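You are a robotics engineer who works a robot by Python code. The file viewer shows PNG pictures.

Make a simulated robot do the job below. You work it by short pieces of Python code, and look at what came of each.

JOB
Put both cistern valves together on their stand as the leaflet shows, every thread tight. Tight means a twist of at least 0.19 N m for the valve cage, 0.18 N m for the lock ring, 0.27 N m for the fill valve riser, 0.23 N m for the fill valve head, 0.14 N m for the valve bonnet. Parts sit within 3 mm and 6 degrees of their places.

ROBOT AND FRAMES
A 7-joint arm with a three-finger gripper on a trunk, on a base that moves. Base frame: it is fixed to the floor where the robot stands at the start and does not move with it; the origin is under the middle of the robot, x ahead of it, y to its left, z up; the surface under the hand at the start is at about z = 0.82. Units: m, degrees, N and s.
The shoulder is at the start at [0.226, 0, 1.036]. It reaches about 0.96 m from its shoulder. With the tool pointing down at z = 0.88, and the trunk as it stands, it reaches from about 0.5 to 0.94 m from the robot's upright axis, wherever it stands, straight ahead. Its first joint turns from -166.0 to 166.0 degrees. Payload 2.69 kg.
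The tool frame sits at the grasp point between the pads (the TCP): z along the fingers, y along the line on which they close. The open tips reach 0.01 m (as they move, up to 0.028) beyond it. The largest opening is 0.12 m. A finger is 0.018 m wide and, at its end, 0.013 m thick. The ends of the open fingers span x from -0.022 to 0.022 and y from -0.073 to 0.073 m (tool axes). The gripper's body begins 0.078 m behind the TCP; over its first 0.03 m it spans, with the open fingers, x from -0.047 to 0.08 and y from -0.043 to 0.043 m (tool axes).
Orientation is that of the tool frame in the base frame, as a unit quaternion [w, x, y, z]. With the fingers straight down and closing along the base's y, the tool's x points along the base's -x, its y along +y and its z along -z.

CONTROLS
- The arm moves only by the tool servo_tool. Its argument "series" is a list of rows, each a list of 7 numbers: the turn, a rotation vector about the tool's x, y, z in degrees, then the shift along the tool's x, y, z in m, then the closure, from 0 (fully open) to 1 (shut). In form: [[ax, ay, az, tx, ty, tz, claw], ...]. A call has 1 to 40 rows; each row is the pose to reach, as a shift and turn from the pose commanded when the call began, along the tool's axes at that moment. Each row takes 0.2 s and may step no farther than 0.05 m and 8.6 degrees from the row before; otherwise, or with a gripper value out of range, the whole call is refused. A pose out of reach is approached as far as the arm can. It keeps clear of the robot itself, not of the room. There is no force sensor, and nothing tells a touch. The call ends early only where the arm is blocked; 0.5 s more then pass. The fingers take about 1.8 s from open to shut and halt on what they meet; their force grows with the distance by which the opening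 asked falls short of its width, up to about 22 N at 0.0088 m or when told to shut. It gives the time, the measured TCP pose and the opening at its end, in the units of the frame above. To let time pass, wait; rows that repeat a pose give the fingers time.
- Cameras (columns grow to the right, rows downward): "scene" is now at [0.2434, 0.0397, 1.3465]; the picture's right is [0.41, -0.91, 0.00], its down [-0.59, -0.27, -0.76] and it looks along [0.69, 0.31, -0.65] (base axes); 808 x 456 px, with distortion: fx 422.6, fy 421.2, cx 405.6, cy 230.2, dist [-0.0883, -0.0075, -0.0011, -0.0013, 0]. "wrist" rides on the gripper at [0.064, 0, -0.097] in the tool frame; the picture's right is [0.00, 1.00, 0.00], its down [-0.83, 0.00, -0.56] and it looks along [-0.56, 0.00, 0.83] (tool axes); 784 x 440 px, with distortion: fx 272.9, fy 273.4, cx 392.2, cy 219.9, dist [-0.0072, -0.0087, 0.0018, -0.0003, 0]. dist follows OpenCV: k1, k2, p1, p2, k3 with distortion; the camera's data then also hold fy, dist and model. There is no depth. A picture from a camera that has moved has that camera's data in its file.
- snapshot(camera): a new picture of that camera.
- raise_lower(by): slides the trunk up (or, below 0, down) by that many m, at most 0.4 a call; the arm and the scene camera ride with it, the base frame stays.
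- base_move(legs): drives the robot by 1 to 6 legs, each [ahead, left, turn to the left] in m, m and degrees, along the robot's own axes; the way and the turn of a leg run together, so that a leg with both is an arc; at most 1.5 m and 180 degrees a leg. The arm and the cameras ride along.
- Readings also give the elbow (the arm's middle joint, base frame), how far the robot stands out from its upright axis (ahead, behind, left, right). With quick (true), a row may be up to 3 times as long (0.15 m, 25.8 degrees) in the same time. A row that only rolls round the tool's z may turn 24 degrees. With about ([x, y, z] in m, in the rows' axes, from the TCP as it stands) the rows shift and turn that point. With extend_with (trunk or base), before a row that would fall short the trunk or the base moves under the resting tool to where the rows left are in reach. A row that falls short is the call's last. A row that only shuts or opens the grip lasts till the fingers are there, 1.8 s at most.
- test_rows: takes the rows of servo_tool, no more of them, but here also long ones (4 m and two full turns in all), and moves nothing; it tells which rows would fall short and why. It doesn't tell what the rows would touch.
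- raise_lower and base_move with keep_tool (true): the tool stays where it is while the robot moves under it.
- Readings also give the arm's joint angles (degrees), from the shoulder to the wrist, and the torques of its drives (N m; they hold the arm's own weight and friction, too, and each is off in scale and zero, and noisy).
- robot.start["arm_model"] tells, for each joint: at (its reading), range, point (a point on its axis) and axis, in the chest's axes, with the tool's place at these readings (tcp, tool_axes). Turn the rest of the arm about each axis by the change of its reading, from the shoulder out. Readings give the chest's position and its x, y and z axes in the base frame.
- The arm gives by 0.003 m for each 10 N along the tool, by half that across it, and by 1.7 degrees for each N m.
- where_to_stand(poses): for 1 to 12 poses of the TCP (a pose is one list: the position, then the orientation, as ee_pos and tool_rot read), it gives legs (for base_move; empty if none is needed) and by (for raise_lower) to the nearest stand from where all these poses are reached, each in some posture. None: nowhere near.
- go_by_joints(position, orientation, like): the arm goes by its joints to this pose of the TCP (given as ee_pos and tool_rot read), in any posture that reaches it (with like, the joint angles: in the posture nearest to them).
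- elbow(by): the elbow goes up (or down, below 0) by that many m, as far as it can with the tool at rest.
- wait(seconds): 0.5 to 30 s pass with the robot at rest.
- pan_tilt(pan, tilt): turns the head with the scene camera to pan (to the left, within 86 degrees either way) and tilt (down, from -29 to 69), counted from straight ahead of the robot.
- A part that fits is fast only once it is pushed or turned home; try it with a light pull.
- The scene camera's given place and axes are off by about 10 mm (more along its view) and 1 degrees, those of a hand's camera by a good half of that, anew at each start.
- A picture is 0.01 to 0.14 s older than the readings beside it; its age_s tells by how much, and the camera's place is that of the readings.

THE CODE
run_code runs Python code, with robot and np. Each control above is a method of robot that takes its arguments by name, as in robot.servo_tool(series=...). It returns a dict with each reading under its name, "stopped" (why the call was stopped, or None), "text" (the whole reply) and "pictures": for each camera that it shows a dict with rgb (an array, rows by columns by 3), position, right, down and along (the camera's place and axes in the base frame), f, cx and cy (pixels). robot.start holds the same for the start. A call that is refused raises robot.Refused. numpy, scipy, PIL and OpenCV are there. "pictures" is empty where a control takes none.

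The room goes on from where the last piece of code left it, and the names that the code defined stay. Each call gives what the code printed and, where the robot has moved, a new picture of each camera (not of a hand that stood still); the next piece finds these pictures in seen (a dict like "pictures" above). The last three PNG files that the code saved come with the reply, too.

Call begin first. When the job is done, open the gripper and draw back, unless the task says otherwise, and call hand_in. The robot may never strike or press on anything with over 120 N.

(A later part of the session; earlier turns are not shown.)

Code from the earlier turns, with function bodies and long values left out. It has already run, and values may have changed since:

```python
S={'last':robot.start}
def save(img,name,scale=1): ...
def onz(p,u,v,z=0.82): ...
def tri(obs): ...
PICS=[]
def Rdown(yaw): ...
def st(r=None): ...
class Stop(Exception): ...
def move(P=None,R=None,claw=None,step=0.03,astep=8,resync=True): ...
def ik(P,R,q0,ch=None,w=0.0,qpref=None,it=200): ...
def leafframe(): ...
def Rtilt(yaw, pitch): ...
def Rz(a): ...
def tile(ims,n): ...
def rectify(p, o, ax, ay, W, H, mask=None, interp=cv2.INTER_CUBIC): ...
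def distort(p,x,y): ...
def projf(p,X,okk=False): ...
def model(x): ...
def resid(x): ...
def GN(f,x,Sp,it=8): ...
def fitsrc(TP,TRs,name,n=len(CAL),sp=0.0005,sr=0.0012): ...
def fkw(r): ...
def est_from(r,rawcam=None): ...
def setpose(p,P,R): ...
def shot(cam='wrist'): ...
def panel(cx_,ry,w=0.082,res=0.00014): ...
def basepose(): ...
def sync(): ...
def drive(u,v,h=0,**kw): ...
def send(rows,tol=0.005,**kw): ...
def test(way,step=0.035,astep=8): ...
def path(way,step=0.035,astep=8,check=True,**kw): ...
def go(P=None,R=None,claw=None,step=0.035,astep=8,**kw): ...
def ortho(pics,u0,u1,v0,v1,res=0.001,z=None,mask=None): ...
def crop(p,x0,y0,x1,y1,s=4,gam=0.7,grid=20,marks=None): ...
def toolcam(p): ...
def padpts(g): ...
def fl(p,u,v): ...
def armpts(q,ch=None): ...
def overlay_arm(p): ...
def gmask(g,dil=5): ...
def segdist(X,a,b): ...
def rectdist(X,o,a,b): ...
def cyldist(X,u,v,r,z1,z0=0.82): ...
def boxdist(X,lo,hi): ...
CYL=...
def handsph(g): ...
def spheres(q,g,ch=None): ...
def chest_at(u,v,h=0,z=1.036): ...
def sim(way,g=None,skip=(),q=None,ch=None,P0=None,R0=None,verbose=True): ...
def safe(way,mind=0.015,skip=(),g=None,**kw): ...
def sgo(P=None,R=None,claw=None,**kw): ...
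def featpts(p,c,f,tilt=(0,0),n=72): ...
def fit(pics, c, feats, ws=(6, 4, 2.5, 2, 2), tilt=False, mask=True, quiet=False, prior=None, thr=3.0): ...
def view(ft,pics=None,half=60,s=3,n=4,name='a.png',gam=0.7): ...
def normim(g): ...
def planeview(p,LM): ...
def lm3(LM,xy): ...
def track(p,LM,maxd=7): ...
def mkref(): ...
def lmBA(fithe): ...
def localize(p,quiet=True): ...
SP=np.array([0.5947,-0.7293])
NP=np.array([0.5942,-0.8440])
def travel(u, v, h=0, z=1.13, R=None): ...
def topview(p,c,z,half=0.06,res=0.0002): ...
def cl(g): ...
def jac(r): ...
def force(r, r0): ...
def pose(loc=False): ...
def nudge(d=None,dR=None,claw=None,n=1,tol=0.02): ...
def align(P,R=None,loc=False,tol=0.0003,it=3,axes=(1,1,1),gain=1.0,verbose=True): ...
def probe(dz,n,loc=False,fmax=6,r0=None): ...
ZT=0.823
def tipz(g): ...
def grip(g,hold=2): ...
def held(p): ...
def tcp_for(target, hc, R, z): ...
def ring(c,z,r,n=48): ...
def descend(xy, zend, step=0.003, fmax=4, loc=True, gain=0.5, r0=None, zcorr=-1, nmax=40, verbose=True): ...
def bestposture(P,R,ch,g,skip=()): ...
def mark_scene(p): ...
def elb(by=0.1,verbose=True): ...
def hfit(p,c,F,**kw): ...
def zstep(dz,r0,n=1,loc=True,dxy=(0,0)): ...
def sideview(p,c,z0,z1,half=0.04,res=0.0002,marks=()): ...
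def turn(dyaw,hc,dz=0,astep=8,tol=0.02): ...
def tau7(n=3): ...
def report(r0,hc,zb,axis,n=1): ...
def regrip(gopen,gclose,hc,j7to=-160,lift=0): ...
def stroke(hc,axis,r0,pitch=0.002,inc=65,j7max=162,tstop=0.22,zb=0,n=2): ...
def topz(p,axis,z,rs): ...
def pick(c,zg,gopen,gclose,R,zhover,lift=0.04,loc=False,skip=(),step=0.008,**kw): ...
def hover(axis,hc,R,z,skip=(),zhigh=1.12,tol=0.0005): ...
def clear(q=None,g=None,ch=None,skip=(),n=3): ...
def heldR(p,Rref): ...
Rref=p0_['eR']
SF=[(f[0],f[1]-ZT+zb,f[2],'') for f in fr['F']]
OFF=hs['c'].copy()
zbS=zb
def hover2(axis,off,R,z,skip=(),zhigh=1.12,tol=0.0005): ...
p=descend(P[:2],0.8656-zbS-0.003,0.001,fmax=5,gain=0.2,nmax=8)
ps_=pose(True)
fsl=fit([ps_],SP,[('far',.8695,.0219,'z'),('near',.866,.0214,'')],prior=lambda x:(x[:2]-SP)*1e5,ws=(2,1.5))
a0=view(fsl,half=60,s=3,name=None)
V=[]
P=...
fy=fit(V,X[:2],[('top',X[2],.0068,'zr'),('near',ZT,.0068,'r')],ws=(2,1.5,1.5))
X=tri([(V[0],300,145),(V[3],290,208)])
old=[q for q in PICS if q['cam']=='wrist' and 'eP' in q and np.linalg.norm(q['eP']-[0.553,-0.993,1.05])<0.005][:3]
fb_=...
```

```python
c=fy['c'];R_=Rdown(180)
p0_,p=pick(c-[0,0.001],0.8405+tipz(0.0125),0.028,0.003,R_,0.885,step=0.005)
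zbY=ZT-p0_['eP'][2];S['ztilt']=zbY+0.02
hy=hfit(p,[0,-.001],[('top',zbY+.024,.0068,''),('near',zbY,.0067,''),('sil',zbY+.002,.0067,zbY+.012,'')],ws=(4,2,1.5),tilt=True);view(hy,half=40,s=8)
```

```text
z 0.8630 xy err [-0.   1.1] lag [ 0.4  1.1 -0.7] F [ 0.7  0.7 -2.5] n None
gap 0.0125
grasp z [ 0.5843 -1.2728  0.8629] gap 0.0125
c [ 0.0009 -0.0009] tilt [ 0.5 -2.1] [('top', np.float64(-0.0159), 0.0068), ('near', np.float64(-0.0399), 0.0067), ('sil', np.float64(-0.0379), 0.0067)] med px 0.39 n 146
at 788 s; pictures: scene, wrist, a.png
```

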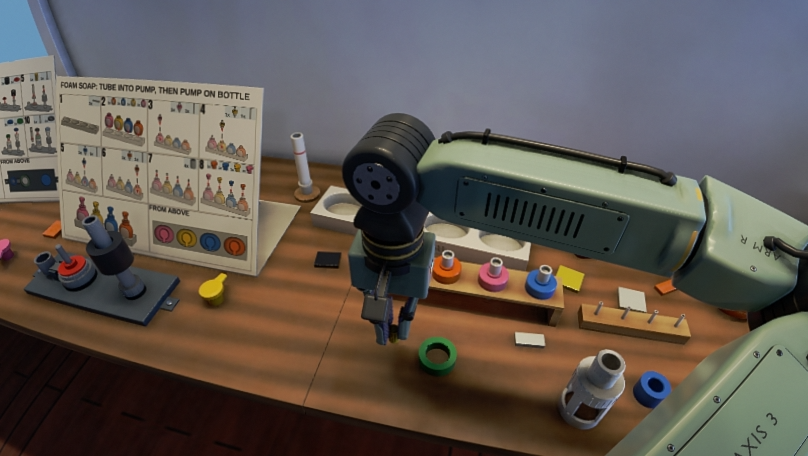

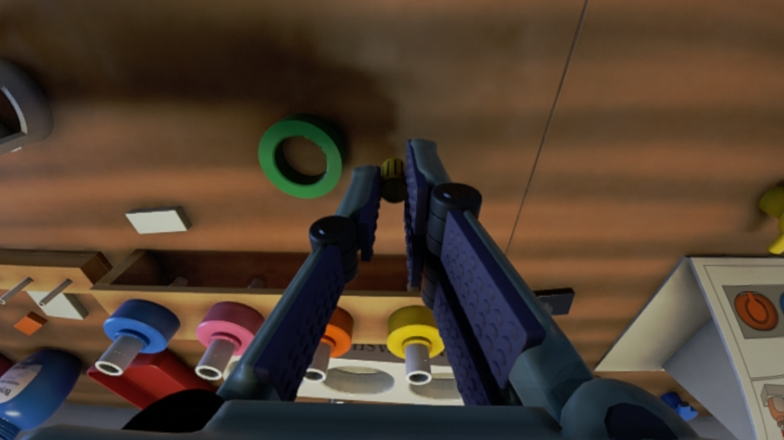

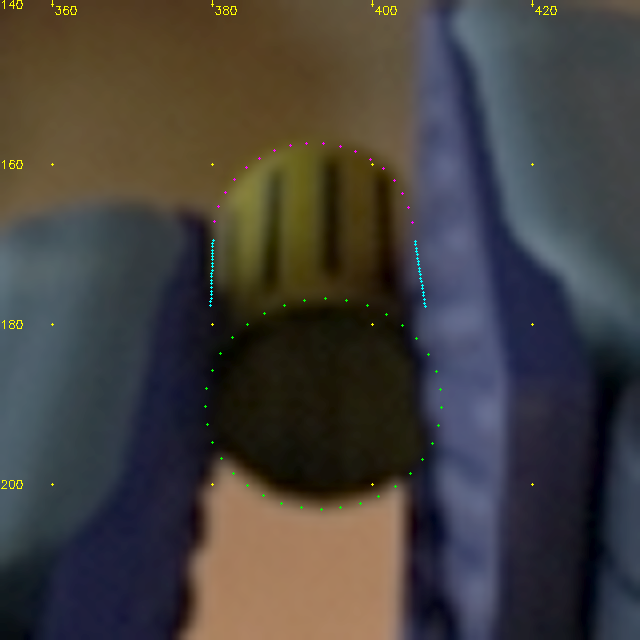

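```python
hy=hfit(p,[0,-.001],[('near',zbY,.0067,'r'),('far',zbY+.0235,.0065,'r')],ws=(2,1.5));HY=hy['c']
travel(0.03,-0.95)
P,p=hover(NP,HY,Rdown(180),0.9873-zbY+0.012,skip=('fill','fillfloat'),tol=0.0004);R0_=S['last']
hy=hfit(p,HY,[('near',zbY,.0067,''),('far',zbY+.0235,.0065,'r')],ws=(2,1.5));a1=view(hy,half=40,s=8,name=None)
ft=fit([p],NP,[('near',.9868,.0107,''),('near',.9868,.0072,'')],ws=(2,1.5));a2=view(ft,half=40,s=8,name=None);save(np.hstack([a1,a2]),'a.png')
```

```text
c [ 0.0007 -0.0007] tilt  [('near', np.float64(-0.0399), np.float64(0.0067)), ('far', np.float64(-0.0164), np.float64(0.0065))] med px 0.27 n 74
t 794.5 P [ 0.6107 -0.8455  1.1301] yaw -179.5 zax [ 0.001  0.004 -1.   ] gap 0.0125 stop None
   j [47.6, 118.5, -57.4, 104.4, 128.1, -109.6, 72.0] tau [0.72, 12.01, 8.65, -3.58, 0.36, 0.13, 0.06] base [ 0.03  -0.952] 0.1 elb [ 0.484 -1.153  1.224] trunk [-0.611, 0.003]
  align err [-2.42  0.49  0.33] 0.14 nloc 58
  align err [-0.14 -0.01  0.39] 0.09 nloc 54
[(0.14, 'flush', 'fing'), (0.144, 'rib1', 'fing'), (0.152, 'soap', 'fing')]
c [ 0.001  -0.0009] tilt  [('near', np.float64(-0.0399), 0.0067), ('far', np.float64(-0.0164), np.float64(0.0068))] med px 0.16 n 72
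c [ 0.594  -0.8442] tilt  [('near', 0.9868, 0.0107), ('near', 0.9868, 0.0072)] med px 0.13 n 42
at 797 s; pictures: scene, wrist, a.png
```

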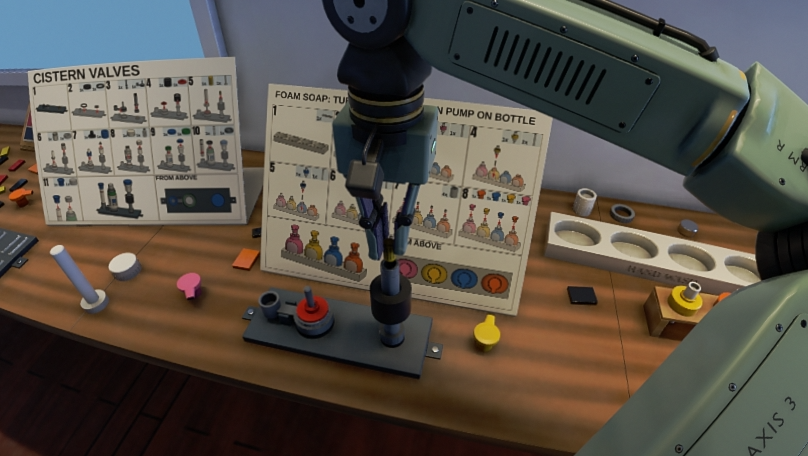

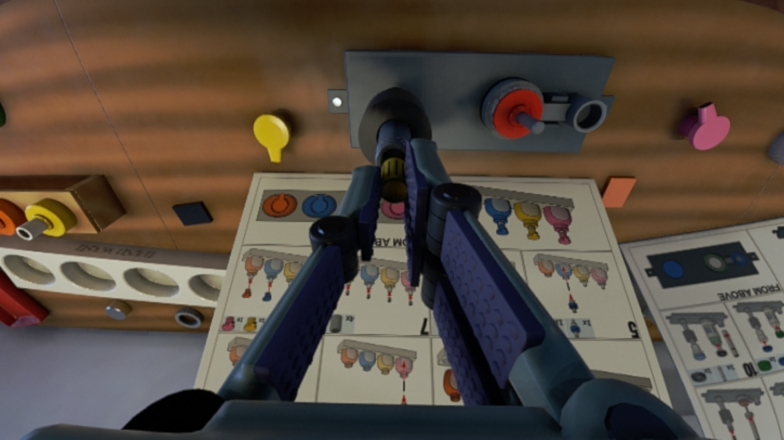

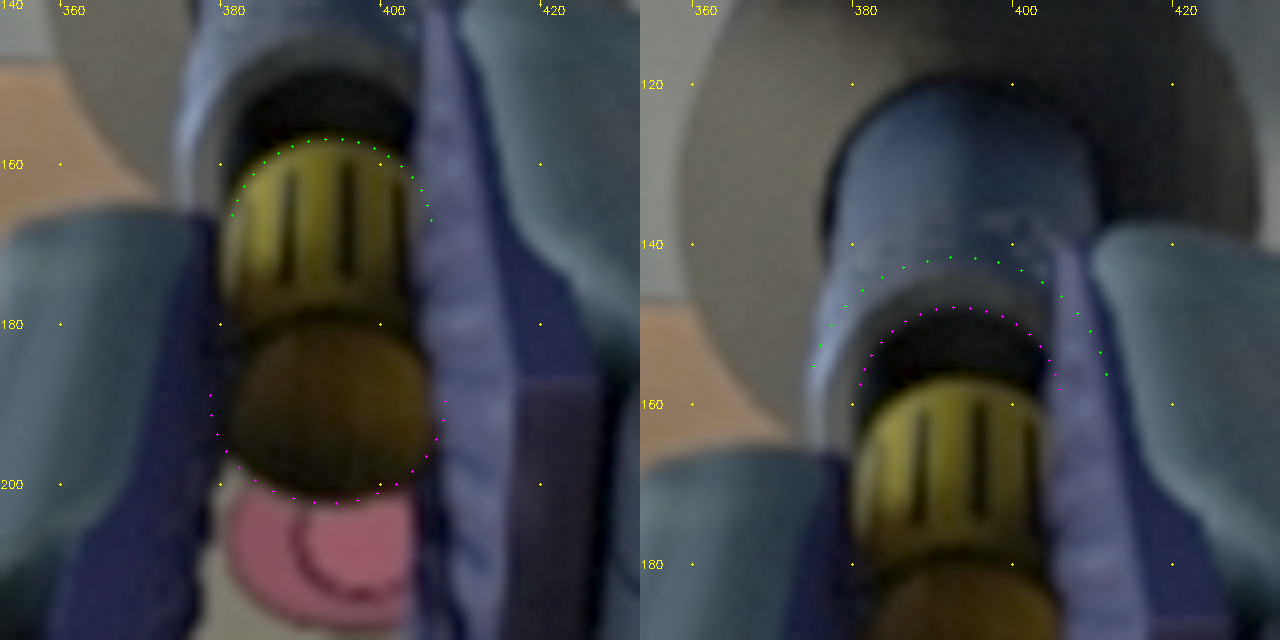

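```python
P=tcp_for(NP,[0.0005,-0.0009],Rdown(180),0)
p=descend(P[:2],0.9873-zbY-0.019,0.0015,fmax=4,gain=0.4);print('filter bottom',p['eP'][2]+zbY,'tips',p['eP'][2]-tipz(0.0125))
save(crop(p,350,130,440,220,8,0.6),'a.png')
```

```text
z 1.0369 xy err [-0.5 -0.1] lag [ 1.1 -0.5 -1.1] F [-0.3 -0.1  1.3] n 54
z 1.0360 xy err [-0.5 -0.1] lag [ 0.9 -0.6 -0.5] F [-0.3 -0.3  1.8] n 56
z 1.0335 xy err [-0.3 -0.1] lag [ 0.9 -0.7 -1.5] F [-0.5 -0.2  1.5] n 55
z 1.0333 xy err [-0.3 -0. ] lag [ 0.7 -0.6 -0.2] F [0.1 0.1 1. ] n 58
z 1.0322 xy err [-0.4 -0.1] lag [ 0.6 -0.7  0.2] F [-0.4 -0.3  2.9] n 53
z 1.0309 xy err [-0.3 -0. ] lag [ 0.5 -0.7  0.4] F [-0.4 -0.3  2.5] n 53
z 1.0293 xy err [-0.3 -0.1] lag [ 0.4 -0.7  0.3] F [-0.1 -0.1  1. ] n 53
z 1.0270 xy err [-0.4  0. ] lag [ 0.1 -0.7 -0.5] F [-0.3 -0.3  1.1] n 52
z 1.0253 xy err [ 0.1 -0.3] lag [ 0.5 -1.  -0.6] F [-2.2  1.   2.5] n 53
z 1.0242 xy err [-0.1 -0.3] lag [ 0.3 -1.2 -0.3] F [-1.1  0.2  3.2] n 53
z 1.0229 xy err [-0.2 -0.3] lag [ 0.2 -1.3 -0.1] F [-0.3  0.3  1.8] n 54
z 1.0217 xy err [-0.2 -0.3] lag [ 0.1 -1.4  0.3] F [-0.4  0.1  1.2] n 50
z 1.0206 xy err [ 0.1 -0.2] lag [ 0.4 -1.4  0.6] F [-2.4 -0.1  2.7] n 50
z 1.0188 xy err [0.1 0. ] lag [ 0.4 -1.3  0.3] F [-3.1 -0.1  1.6] n 46
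z 1.0170 xy err [ 0.2 -0.1] lag [ 0.5 -1.3  0.1] F [-1.4 -0.1  2.2] n 47
z 1.0159 xy err [-0.1 -0. ] lag [ 0.4 -1.3  0.4] F [-0.9 -0.2  2.5] n 45
z 1.0147 xy err [ 0.  -0.1] lag [ 0.4 -1.4  0.7] F [-0.4  0.1  1.5] n 47
z 1.0145 xy err [-0.  -0.1] lag [ 0.4 -1.4  2. ] F [-0.3 -0.3  8.1] n 47
contact
filter bottom 0.9745720539647315 tips 0.9914726610435136
at 805 s; pictures: scene, wrist, a.png
```

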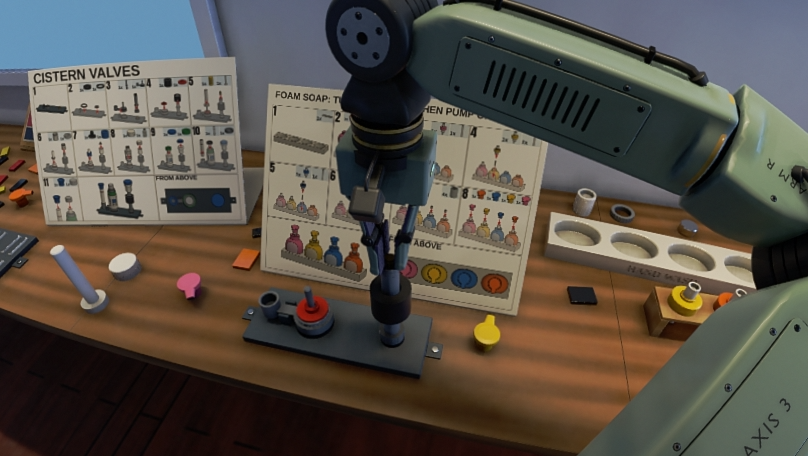

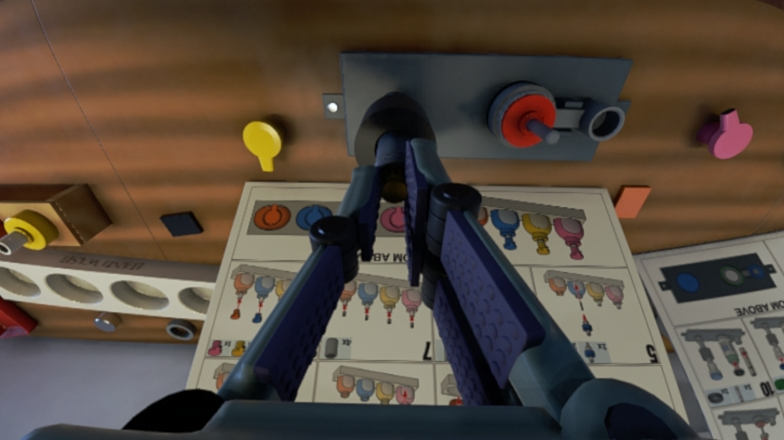

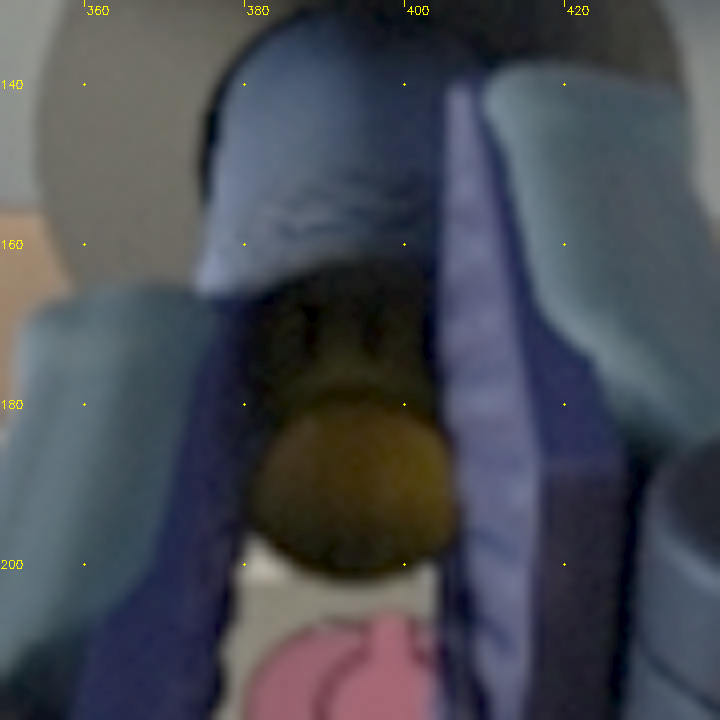

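```python
p=zstep(-0.001,R0_,3)
hy=hfit(p,HY,[('far',zbY+.0235,.0066,'')],ws=(2,1.5))
p=zstep(0.0052,R0_,1);p=zstep(0.001,R0_,2)
hy=hfit(p,HY,[('far',zbY+.0235,.0066,'')],ws=(2,1.5))
```

```text
cmd 1.0115 est [ 0.5947 -0.845   1.0145] lag [ 0.4 -1.4  3.1] F [-2.7 -0.6  9.3] gap 0.0125 n 47
cmd 1.0105 est [ 0.5947 -0.845   1.0144] lag [ 0.4 -1.4  3.9] F [-3.1 -1.4 13.4] gap 0.0125 n 47
cmd 1.0095 est [ 0.5947 -0.845   1.0144] lag [ 0.4 -1.4  4.9] F [-2.9 -1.6 17. ] gap 0.0125 n 47
c [ 0.0007 -0.0011] tilt  [('far', np.float64(-0.0164), 0.0066)] med px 0.10 n 37
cmd 1.0147 est [ 0.5947 -0.845   1.0145] lag [ 0.4 -1.4 -0.2] F [-0.   0.1  2.1] gap 0.0125 n 47
cmd 1.0157 est [ 0.5947 -0.845   1.0145] lag [ 0.4 -1.4 -1.1] F [ 0.2  0.3 -0.6] gap 0.0125 n 47
cmd 1.0167 est [ 0.5949 -0.8448  1.0155] lag [ 0.6 -1.3 -1.2] F [-2.  -0.2  0.5] gap 0.0125 n 46
c [ 0.0007 -0.0011] tilt  [('far', np.float64(-0.0164), 0.0066)] med px 0.12 n 37
at 808 s; pictures: scene, wrist
```

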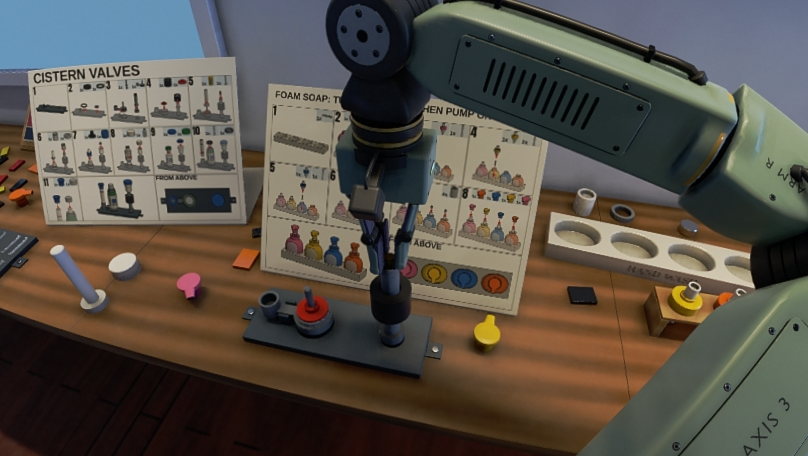

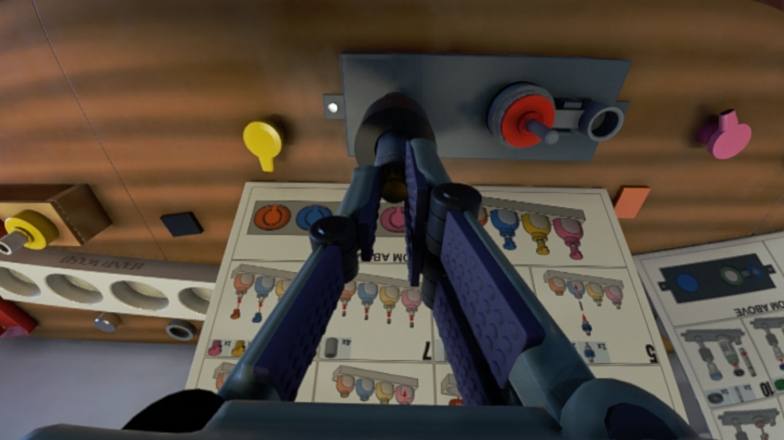

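```python
zstep(-0.0022,R0_,1);grip(0.028);nudge([0,0,0.02],n=3);p=pose(True)
z1=topz(p,NP,0.9985,(.0066,));print('filter top',z1)
grip(0.0);P=tcp_for(NP,[0,0.004],Rdown(180),z1+tipz(0)+0.004);print(P)
p=align(P,None,loc=True,tol=0.0006,gain=0.8,it=2);R0_=S['last']
p=zstep(-0.002,R0_,7)
nudge([0,0,0.012],n=3);nudge([0,0,0.012],n=2);grip(0.04);p=pose(True);print('filter top',topz(p,NP,z1,(.0066,)))
save(crop(p,350,110,440,220,7,0.6),'a.png')
```

```text
cmd 1.0145 est [ 0.5949 -0.845   1.0146] lag [ 0.6 -1.5  0.1] F [-3.4  1.   3.7] gap 0.0125 n 46
gap 0.0276
filter top 0.9978444025977188
gap 0.0
[ 0.5942 -0.84    1.0225]
  align err [ -1.49   5.49 -11.56] 0.00 nloc 62
  align err [ 0.03  1.2  -2.38] 0.00 nloc 48
  align err [ 0.38  0.51 -0.45] 0.00 nloc 47
cmd 1.0213 est [ 0.5936 -0.8398  1.0229] lag [ 0.5 -1.6  1.6] F [ 0.6 -0.9  3.5] gap 0.0 n 48
cmd 1.0193 est [ 0.5934 -0.8396  1.0226] lag [ 0.2 -1.4  3.3] F [ 0.5 -3.   8.3] gap 0.0 n 50
cmd 1.0173 est [ 0.5936 -0.8398  1.0226] lag [ 0.5 -1.6  5.3] F [ 1.2 -2.7 13.6] gap 0.0 n 49
cmd 1.0153 est [ 0.5936 -0.8397  1.0226] lag [ 0.5 -1.5  7.2] F [ 1.2 -3.9 19.4] gap 0.0 n 49
cmd 1.0133 est [ 0.5935 -0.8396  1.0224] lag [ 0.4 -1.4  9.1] F [ 1.3 -4.3 24.6] gap 0.0 n 48
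cmd 1.0113 est [ 0.5934 -0.84    1.0223] lag [ 0.3 -1.8 11. ] F [ 1.1 -2.7 28.1] gap 0.0 n 49
cmd 1.0093 est [ 0.5934 -0.8402  1.0222] lag [ 0.3 -2.  12.9] F [ 0.9 -2.1 34.2] gap 0.0 n 49
gap 0.0397
filter top 0.9963066017968881
at 820 s; pictures: scene, wrist, a.png
```

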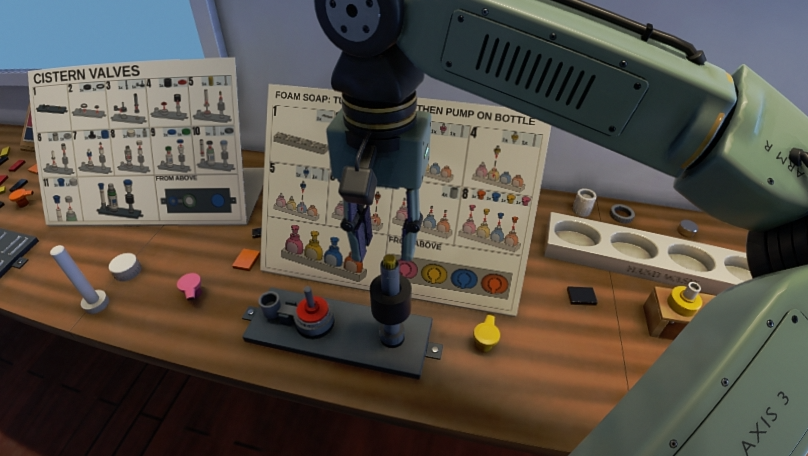

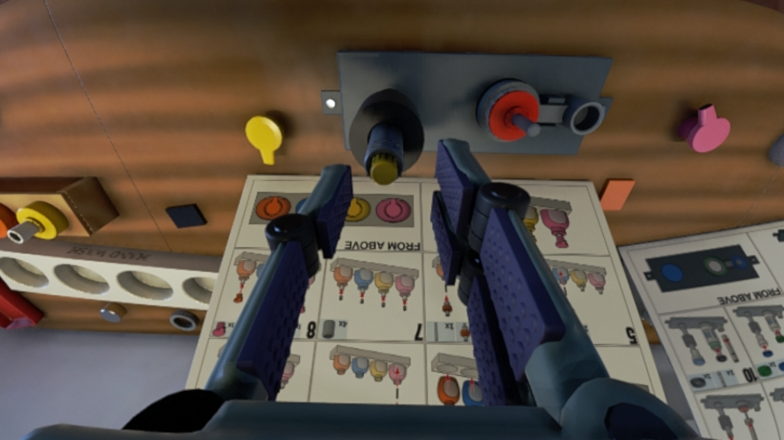

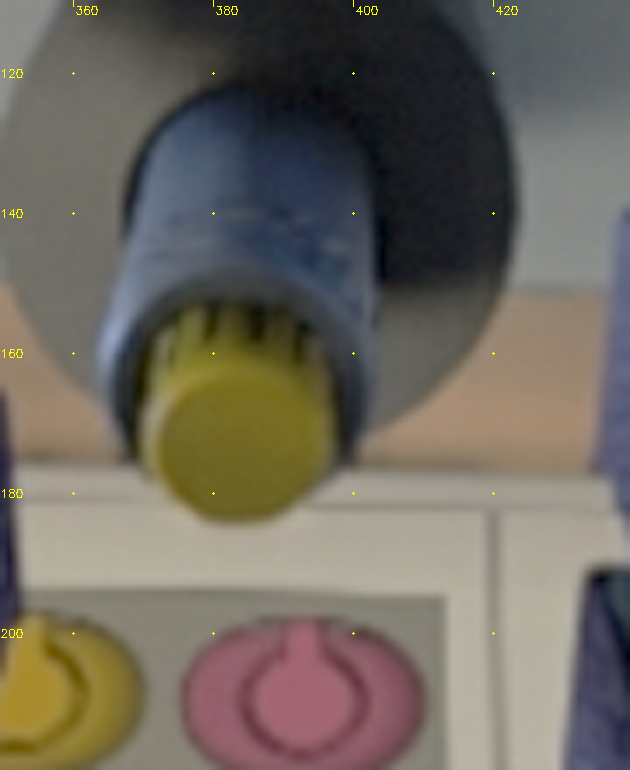

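```python
CYL['fill']=(NP[0],NP[1],0.012,1.001)
travel(0.01,-0.46,R=Rdown(180))
V=[]
for P,y in (([0.548,-0.365,1.03],180),([0.548,-0.365,1.03],120),([0.548,-0.365,1.03],250),([0.57,-0.26,0.98],110)):
    sgo(P,Rdown(y),cl(0.08));V.append(pose(True))
print([p['nloc'] for p in V])
save(np.hstack([crop(a,340,60,450,220,3,0.8) for a in V[:3]]),'a.png')
```

```text
t 825.7 P [ 0.5838 -0.3473  1.129 ] yaw -178.8 zax [ 0.  0. -1.] gap 0.0397 stop None
   j [48.2, 118.1, -57.0, 104.8, 128.0, -110.1, 72.5] tau [0.52, 12.26, 8.49, -3.74, 0.38, 0.06, 0.05] base [ 0.008 -0.46 ] 1.5 elb [ 0.464 -0.658  1.222] trunk [-0.611, 0.002]
UNSAFE [(0.007, 'stem', 'fing'), (0.146, 'cist', 'fing'), (0.188, 'fill', 'elbow')] [ 40. 124. -79. 118. 125. -83. 150.] 9.977948758384389e-07
Traceback (most recent call last):
  File "code88", line 6, in <module>
    sgo(P,Rdown(y),cl(0.08));V.append(pose(True))
    ~~~^^^^^^^^^^^^^^^^^^^^^
  File "code27", line 6, in sgo
    def sgo(P=None,R=None,claw=None,**kw): return safe([(P,R,claw)],**kw)
                                                  ~~~~^^^^^^^^^^^^^^^^^^^
  File "code27", line 4, in safe
    if w[0][0]<mind or e>0.004: print('UNSAFE',w,q.round(0),e);raise Stop('unsafe')
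                                                               ^^^^^^^^^^^^^^^^^^^^
Stop: unsafe
at 833 s; pictures: scene, wrist
```

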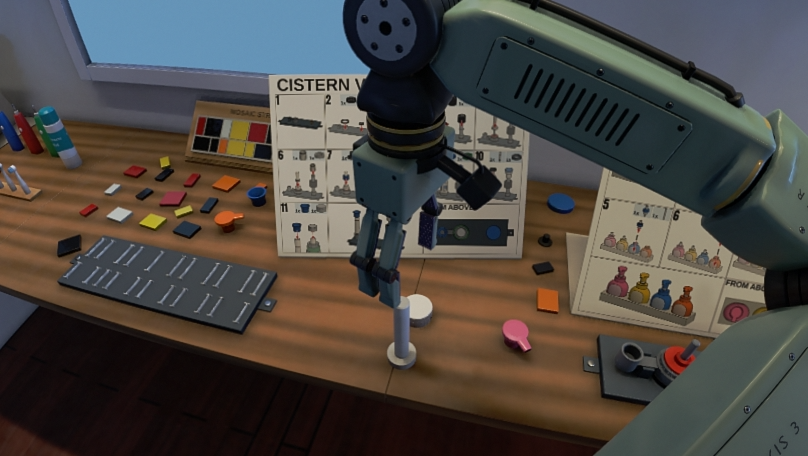

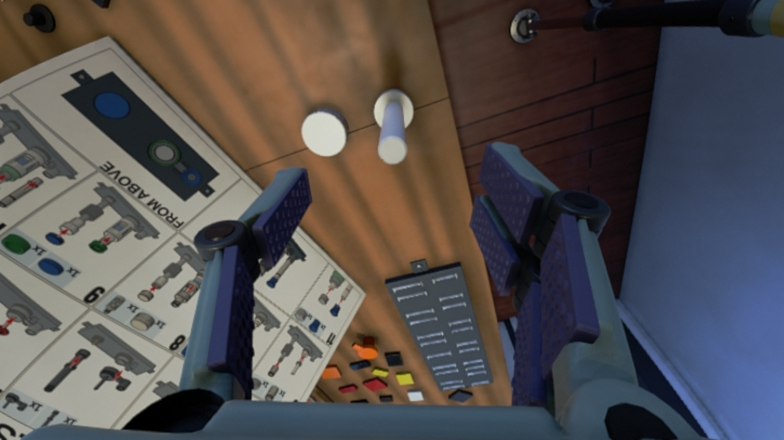

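```python
V=V[:3]
def tops(V,c,z): return [projf(p,np.r_[c,z])[0].round(0) for p in V]
print(tops(V,[0.548,-0.365],0.96))
c0=onz(V[2],394,109,0.833);print(c0)
ft=fit(V,c0[:2],[('near',ZT,.0195,'r')],ws=(6,4,2));
ft=fit(V,ft['c'],[('top',.96,.0098,'zr'),('near',ZT,.0195,'r')],ws=(5,3,2,1.5));view(ft,half=55,s=4,gam=1.0)
old=[q for q in PICS if q['cam']=='wrist' and 'eP' in q and np.linalg.norm(q['eP']-[0.58,-0.251,0.9])<0.01]
save(np.hstack([sideview(q,ft['c'],0.80,0.98) for q in old[-1:]]),'b.png')
```

```text
[array([397., 152.]), array([394., 150.]), array([393., 152.])]
[ 0.5485 -0.3639  0.833 ]
c [ 0.5504 -0.3621] tilt  [('near', 0.823, np.float64(0.0194))] med px 0.35 n 111
c [ 0.5502 -0.3617] tilt  [('top', np.float64(0.9446), np.float64(0.01)), ('near', 0.823, np.float64(0.0193))] med px 0.17 n 324
at 833 s; pictures: a.png, b.png
```

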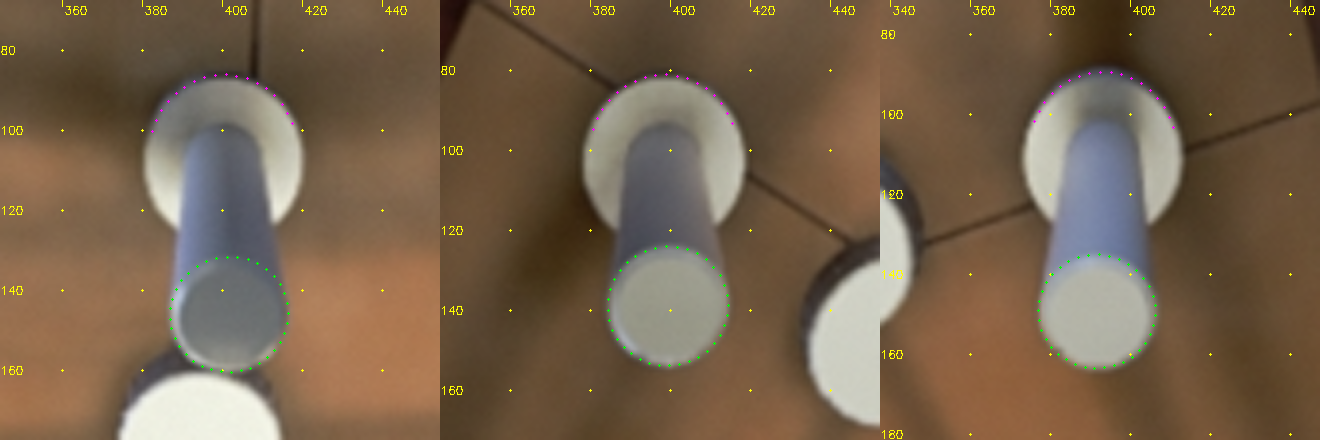

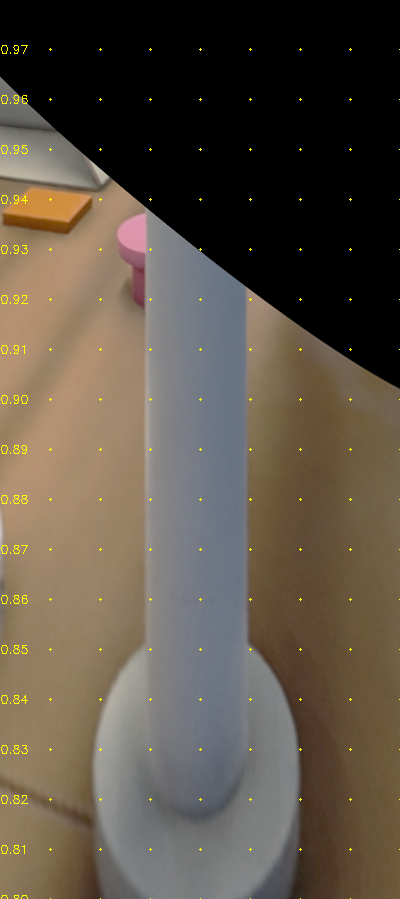

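```python
c=ft['c'];del CYL['stem']
sgo([c[0],c[1],1.02],Rdown(180),cl(0.042))
p0_,p=pick(c-[0,0.0007],0.895,0.042,0.009,Rdown(180),0.985,step=0.012)
zbT=ZT-p0_['eP'][2];S['ztilt']=0
ht=hfit(p,[0,-.0007],[('sil',zbT+.06,.01,zbT+.115,''),('near',zbT,.0194,''),('far',zbT+.1215,.01,'z')],ws=(5,3,2),tilt=True);view(ht,half=130,s=3,gam=1)
h2=hfit(p,[0,-.0007],[('near',zbT,.0194,'r')],ws=(3,2))
```

```text
z 0.8947 xy err [0.1 0.8] lag [-0.3  1.  -1.1] F [ 0.2 -0.2 -0.6] n None
gap 0.0191
grasp z [ 0.5502 -0.3617  0.8947] gap 0.0191
c [ 0.0005 -0.0008] tilt [-0.3 -0.2] [('sil', np.float64(-0.0117), 0.01), ('near', np.float64(-0.0717), 0.0194), ('far', np.float64(0.0491), 0.01)] med px 0.21 n 112
c [ 0.0014 -0.0004] tilt  [('near', np.float64(-0.0717), np.float64(0.0189))] med px 0.16 n 39
at 845 s; pictures: scene, wrist, a.png
```

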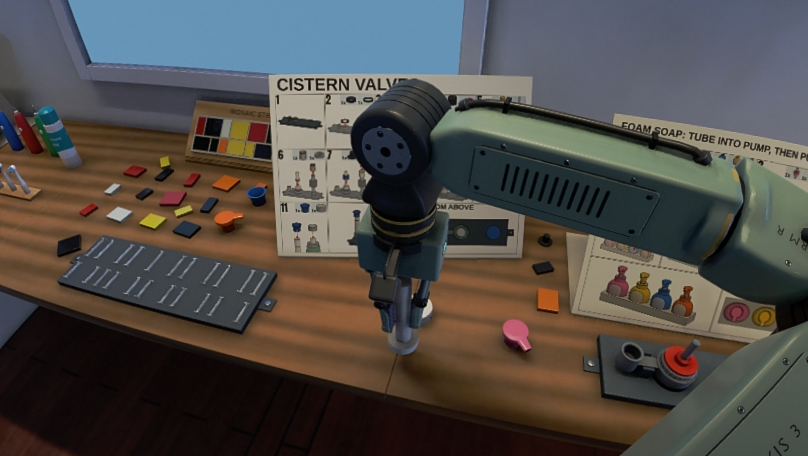

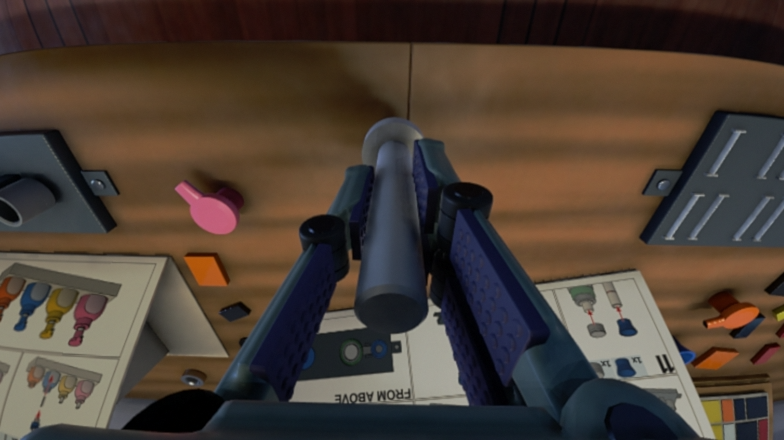

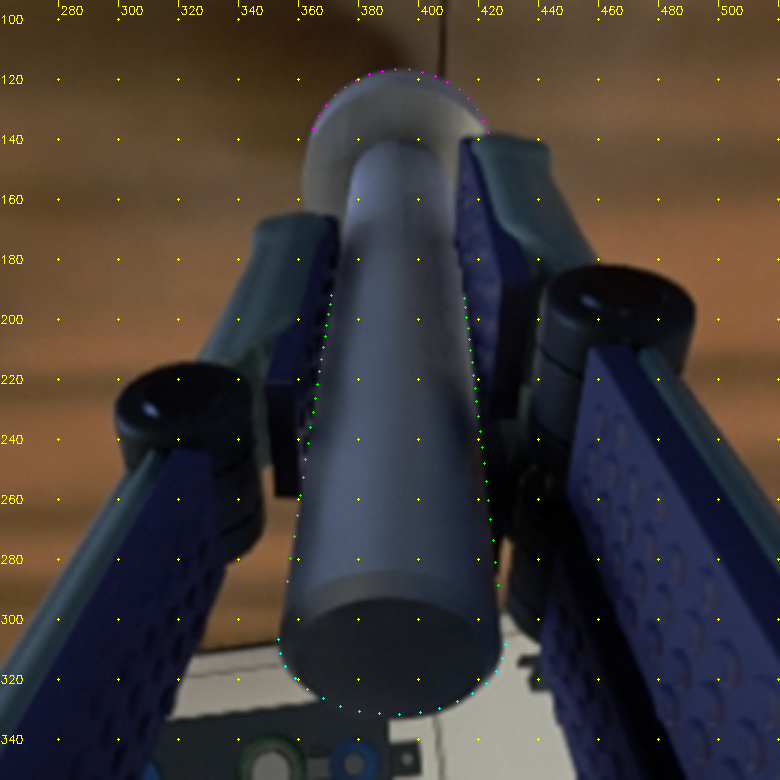

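```python
HT=np.array([0.0002,-0.0006])
travel(0.03,-0.85)
P,p=hover(SP,HT,Rdown(180),0.9135-zbT+0.006,skip=('flush',),tol=0.0004);R0_=S['last']
p=descend(P[:2],0.9135-zbT-0.018,0.002,fmax=3.5,gain=0.4);print('bottom',p['eP'][2]+zbT)
```

```text
t 850.5 P [ 0.607  -0.7334  1.1323] yaw 180.0 zax [-0.001  0.003 -1.   ] gap 0.0191 stop None
   j [49.4, 120.2, -58.0, 104.1, 129.3, -108.8, 71.8] tau [0.36, 12.25, 8.6, -3.58, 0.35, 0.14, 0.09] base [ 0.029 -0.845] 1.3 elb [ 0.477 -1.043  1.231] trunk [-0.61, 0.003]
  align err [-0.06 -0.32  1.41] 0.12 nloc 60
  align err [-0.04  0.88 -1.04] 0.14 nloc 62
  align err [ 0.02 -0.1   0.07] 0.12 nloc 63
[(0.072, 'fillfloat', 'fing'), (0.073, 'fill', 'fing'), (0.108, 'rib0', 'fing')]
z 0.9895 xy err [0.1 0.2] lag [ 0.1 -0.2  0. ] F [ 0.1 -0.2 -0.4] n 60
z 0.9873 xy err [1.1 0.4] lag [ 1.2  0.1 -0.2] F [ 0.1 -0.1 -1.2] n 61
z 0.9857 xy err [0.1 0.3] lag [0.6 0.2 0.2] F [-0.2  0.1 -0.1] n 58
z 0.9839 xy err [0.9 0.5] lag [1.5 0.5 0.4] F [ 0.2 -0.2 -0.1] n 58
z 0.9816 xy err [-0.3  0.2] lag [0.6 0.4 0.1] F [ 0.2 -0.2 -0. ] n 55
z 0.9797 xy err [-0.3  0.2] lag [0.5 0.5 0.2] F [-0.1 -0.2 -0.6] n 54
z 0.9781 xy err [-0.3  0.3] lag [0.4 0.6 0.6] F [ 0.  -0.1 -0.2] n 51
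z 0.9759 xy err [-0.4  0.2] lag [0.2 0.7 0.4] F [ 0.1 -0.2  0.1] n 49
z 0.9733 xy err [-0.3  0.2] lag [ 0.1  0.8 -0.2] F [ 0.2 -0.3 -0.7] n 44
z 0.9717 xy err [-0.3  0.2] lag [0.  0.9 0.2] F [ 0.3 -0.2 -0.4] n 42
z 0.9689 xy err [ 0.2 -0.3] lag [ 0.4  0.4 -0.6] F [ 0.1  0.2 -1.3] n 45
z 0.9667 xy err [ 0.1 -0.3] lag [ 0.4  0.3 -1.2] F [ 0.1 -0.2 -0.3] n 45
bottom 0.8949703886209148
at 860 s; pictures: scene, wrist
```

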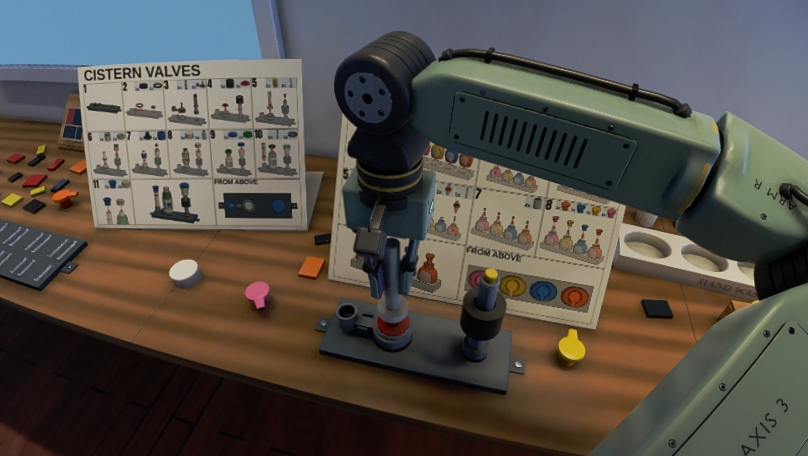

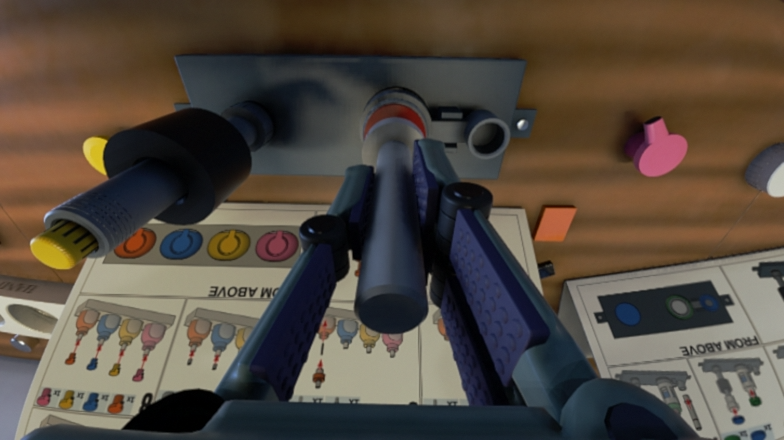

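```python
p=descend(P[:2],0.866-zbT,0.002,fmax=5,gain=0.3,r0=R0_);print('bottom',p['eP'][2]+zbT)
```

```text
z 0.9656 xy err [-0.2  0.7] lag [ 0.1  1.2 -0.3] F [ 0.2 -0.2 -0. ] n 45
z 0.9639 xy err [-0.3  0.7] lag [-0.1  1.4  0. ] F [ 0.1 -0.4  0.7] n 43
z 0.9612 xy err [-0.2 -0.2] lag [-0.   0.7 -0.7] F [ 0.2 -0.1  0.1] n 39
z 0.9589 xy err [-0.3 -0.3] lag [-0.2  0.5 -1. ] F [ 0.4 -0.2 -0.6] n 42
z 0.9580 xy err [ 0.2 -0. ] lag [0.2 0.7 0.2] F [-0.8  0.1 -0.5] n 43
z 0.9560 xy err [0.2 0.1] lag [0.3 0.9 0.1] F [-0.4  0.   0.3] n 41
z 0.9538 xy err [0.2 0. ] lag [ 0.4  0.8 -0.1] F [-0.2 -0.2 -0.6] n 42
z 0.9529 xy err [0.3 0.1] lag [0.5 0.9 1.1] F [-1.7 -0.3 -1. ] n 43
z 0.9499 xy err [ 0.4 -0.2] lag [0.7 0.6 0. ] F [-0.7  0.3  0. ] n 41
z 0.9483 xy err [ 0.1 -0.3] lag [0.6 0.5 0.4] F [ 0.1 -0.1  0.1] n 41
z 0.9460 xy err [ 0.4 -0.2] lag [0.9 0.5 0.1] F [ 0.3 -0.1 -0.9] n 43
z 0.9446 xy err [-0.7 -0.4] lag [-0.1  0.2  0.7] F [ 0.  -0.2  0.4] n 41
z 0.9430 xy err [-1.1 -0.3] lag [-0.7  0.2  1.1] F [2.3 0.6 1.3] n 41
z 0.9430 xy err [-1.  -0.3] lag [-0.9  0.1  3.2] F [ 0.4 -0.2  8.9] n 41
contact
bottom 0.871299749576079
at 867 s; pictures: scene, wrist
```

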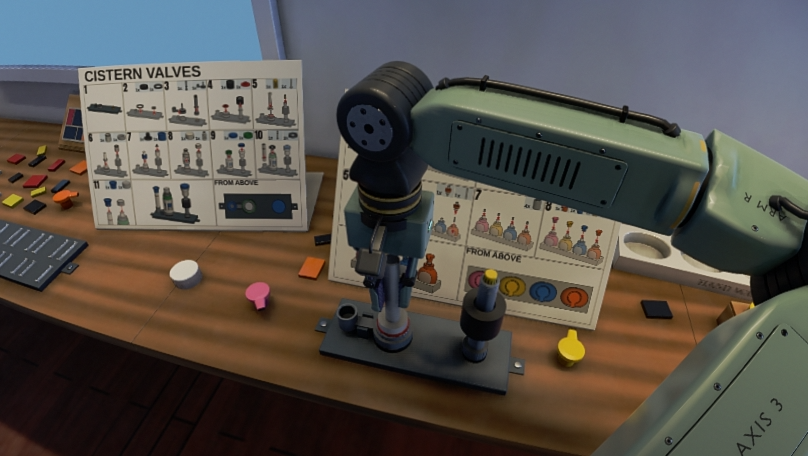

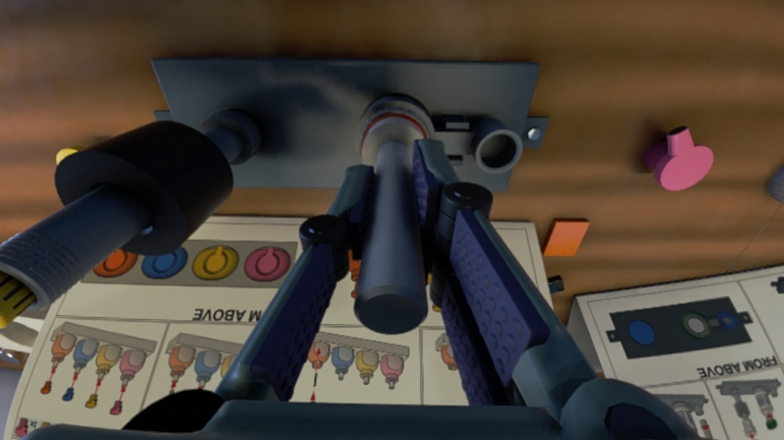

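```python
p=zstep(-0.001,R0_,2,dxy=(0.0003,0));p=zstep(0.005,R0_,1);p=zstep(0.001,R0_,3)
save(crop(p,340,80,450,180,7,0.7),'a.png')
```

```text
cmd 0.9389 est [ 0.5943 -0.7299  0.9428] lag [-0.8  0.4  4. ] F [-1.1 -0.7 12.3] gap 0.0191 n 41
cmd 0.9379 est [ 0.5943 -0.73    0.9429] lag [-1.1  0.3  5. ] F [-2.7  0.2 15.7] gap 0.0191 n 41
cmd 0.9429 est [ 0.5951 -0.73    0.9427] lag [-0.3  0.3 -0.2] F [-1.6 -0.5  2.7] gap 0.0191 n 41
cmd 0.9439 est [ 0.5952 -0.7299  0.9428] lag [-0.2  0.4 -1.1] F [-1.3 -0.5  2.5] gap 0.0191 n 41
cmd 0.9449 est [ 0.5952 -0.7299  0.9438] lag [-0.2  0.4 -1. ] F [ 0.8  0.4 -2.9] gap 0.0191 n 42
cmd 0.9459 est [ 0.5951 -0.73    0.9449] lag [-0.3  0.3 -1. ] F [ 0.7  0.3 -1.7] gap 0.0191 n 42
at 870 s; pictures: scene, wrist, a.png
```

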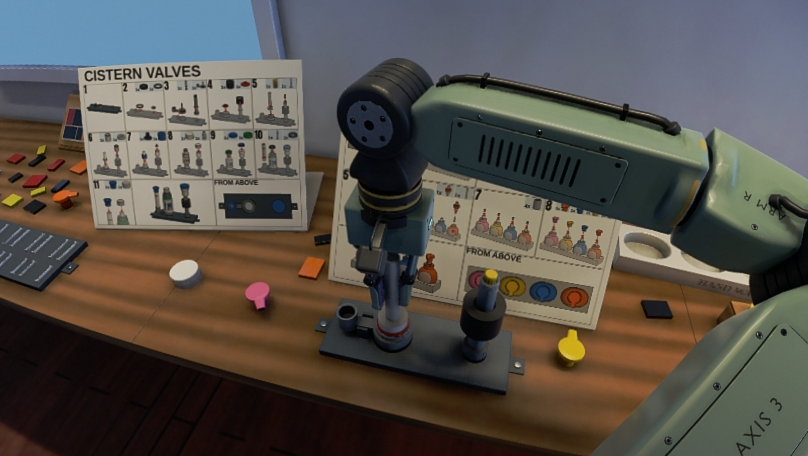

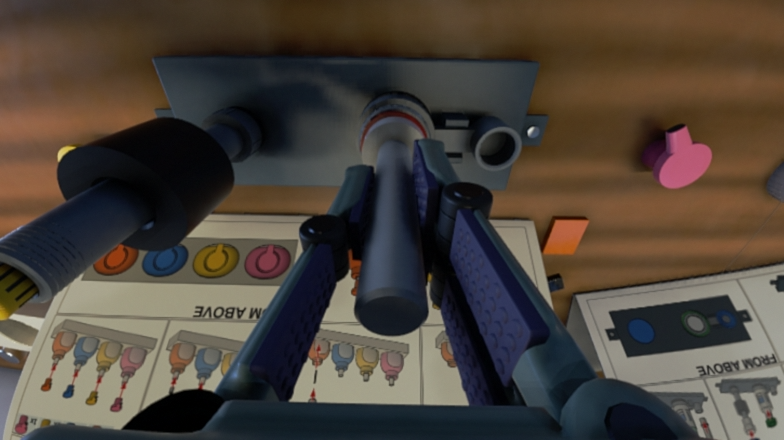

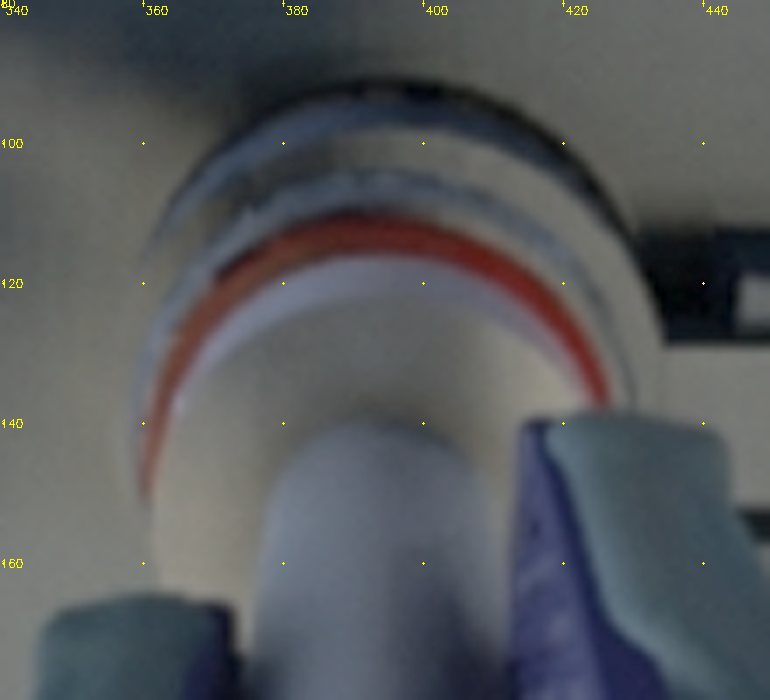

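```python
zstep(-0.0035,R0_,1);grip(0.04);nudge([0,0,0.085],n=5);pa=pose(True)
sgo([0.595,-0.729,1.035],Rdown(120));pb=pose(True)
sgo([0.595,-0.729,1.035],Rdown(180));pc=pose(True)
fst=fit([pa,pb,pc],SP,[('far',.993,.01,'z'),('top',.994,.0085,'zr')],ws=(2,1.5));view(fst,half=40,s=5,gam=1)
CYL['flush']=(SP[0],SP[1],0.011,0.995)
def search(P,R,g,bus=(0.16,),bvs=(-0.3,-0.45,-0.6,-0.75,-0.9,-1.0),hs=(0,)):
    for bu in bus:
        for h in hs:
            for bv in bvs:
                o=bestposture(P,R,chest_at(bu,bv,h),g)
                if o: print(bu,bv,h,[a[0][0][0] for a in o],o[-1])
search([0.929,-0.671,0.851],Rdown(270),0.046,bvs=(-0.25,-0.35,-0.45,-0.85,-0.95),hs=(0,-15))
```

```text
cmd 0.9424 est [ 0.595  -0.7292  0.9425] lag [-0.4  1.1  0.1] F [-0.8 -1.4  5.7] gap 0.0191 n 42
gap 0.0401
c [ 0.5945 -0.7284] tilt  [('far', np.float64(0.993), 0.01), ('top', np.float64(0.9945), np.float64(0.0084))] med px 0.20 n 284
0.16 -0.25 0 [-0.037, -0.02, -0.012, -0.012] ([(-0.012, 'soap', 'fore'), (0.022, 'rib0', 'fing')], array([  50.,  114., -147.,   47.,  149.,  -74., -116.]))
0.16 -0.35 0 [-0.033, -0.019, -0.006, 0.003] ([(0.003, 'soap', 'fore'), (0.022, 'rib0', 'fing')], array([  50.,  124., -144.,   69.,  147.,  -65., -103.]))
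0.16 -0.45 0 [-0.037, -0.02, -0.006, 0.002] ([(0.002, 'soap', 'fore'), (0.022, 'rib0', 'fing')], array([  54.,  124., -128.,   82.,  133.,  -65.,  -83.]))
0.16 -0.85 0 [-0.037, -0.007, 0.008, 0.016] ([(0.016, 'soap', 'fore'), (0.022, 'rib0', 'fing')], array([  16.,  124., -124.,   86.,  131.,  -64.,  -40.]))
0.16 -0.95 0 [-0.038, -0.005, 0.01, 0.017] ([(0.017, 'soap', 'fore'), (0.022, 'rib0', 'fing')], array([  -1.,  124., -135.,   76.,  140.,  -65.,  -39.]))
0.16 -0.25 -15 [-0.034, -0.02, -0.006, -0.003] ([(-0.003, 'soap', 'fore'), (0.022, 'rib0', 'fing')], array([  34.,  120., -147.,   59.,  150.,  -68., -109.]))
0.16 -0.35 -15 [-0.035, -0.019, -0.006, 0.002] ([(0.002, 'soap', 'fore'), (0.022, 'rib0', 'fing')], array([  36.,  124., -135.,   76.,  139.,  -65.,  -92.]))
0.16 -0.45 -15 [-0.038, -0.02, -0.006, 0.004] ([(0.004, 'soap', 'fore'), (0.022, 'rib0', 'fing')], array([  35.,  124., -125.,   86.,  131.,  -64.,  -75.]))
0.16 -0.85 -15 [-0.039, -0.007, 0.009, 0.016] ([(0.016, 'soap', 'fore'), (0.022, 'rib0', 'fing')], array([ -10.,  124., -131.,   79.,  137.,  -65.,  -41.]))
0.16 -0.95 -15 [-0.039, -0.007, 0.007, 0.011] ([(0.011, 'soap', 'fore'), (0.022, 'rib0', 'fing')], array([ -30.,  122., -147.,   64.,  150.,  -66.,  -43.]))
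at 877 s; pictures: scene, wrist, a.png
```

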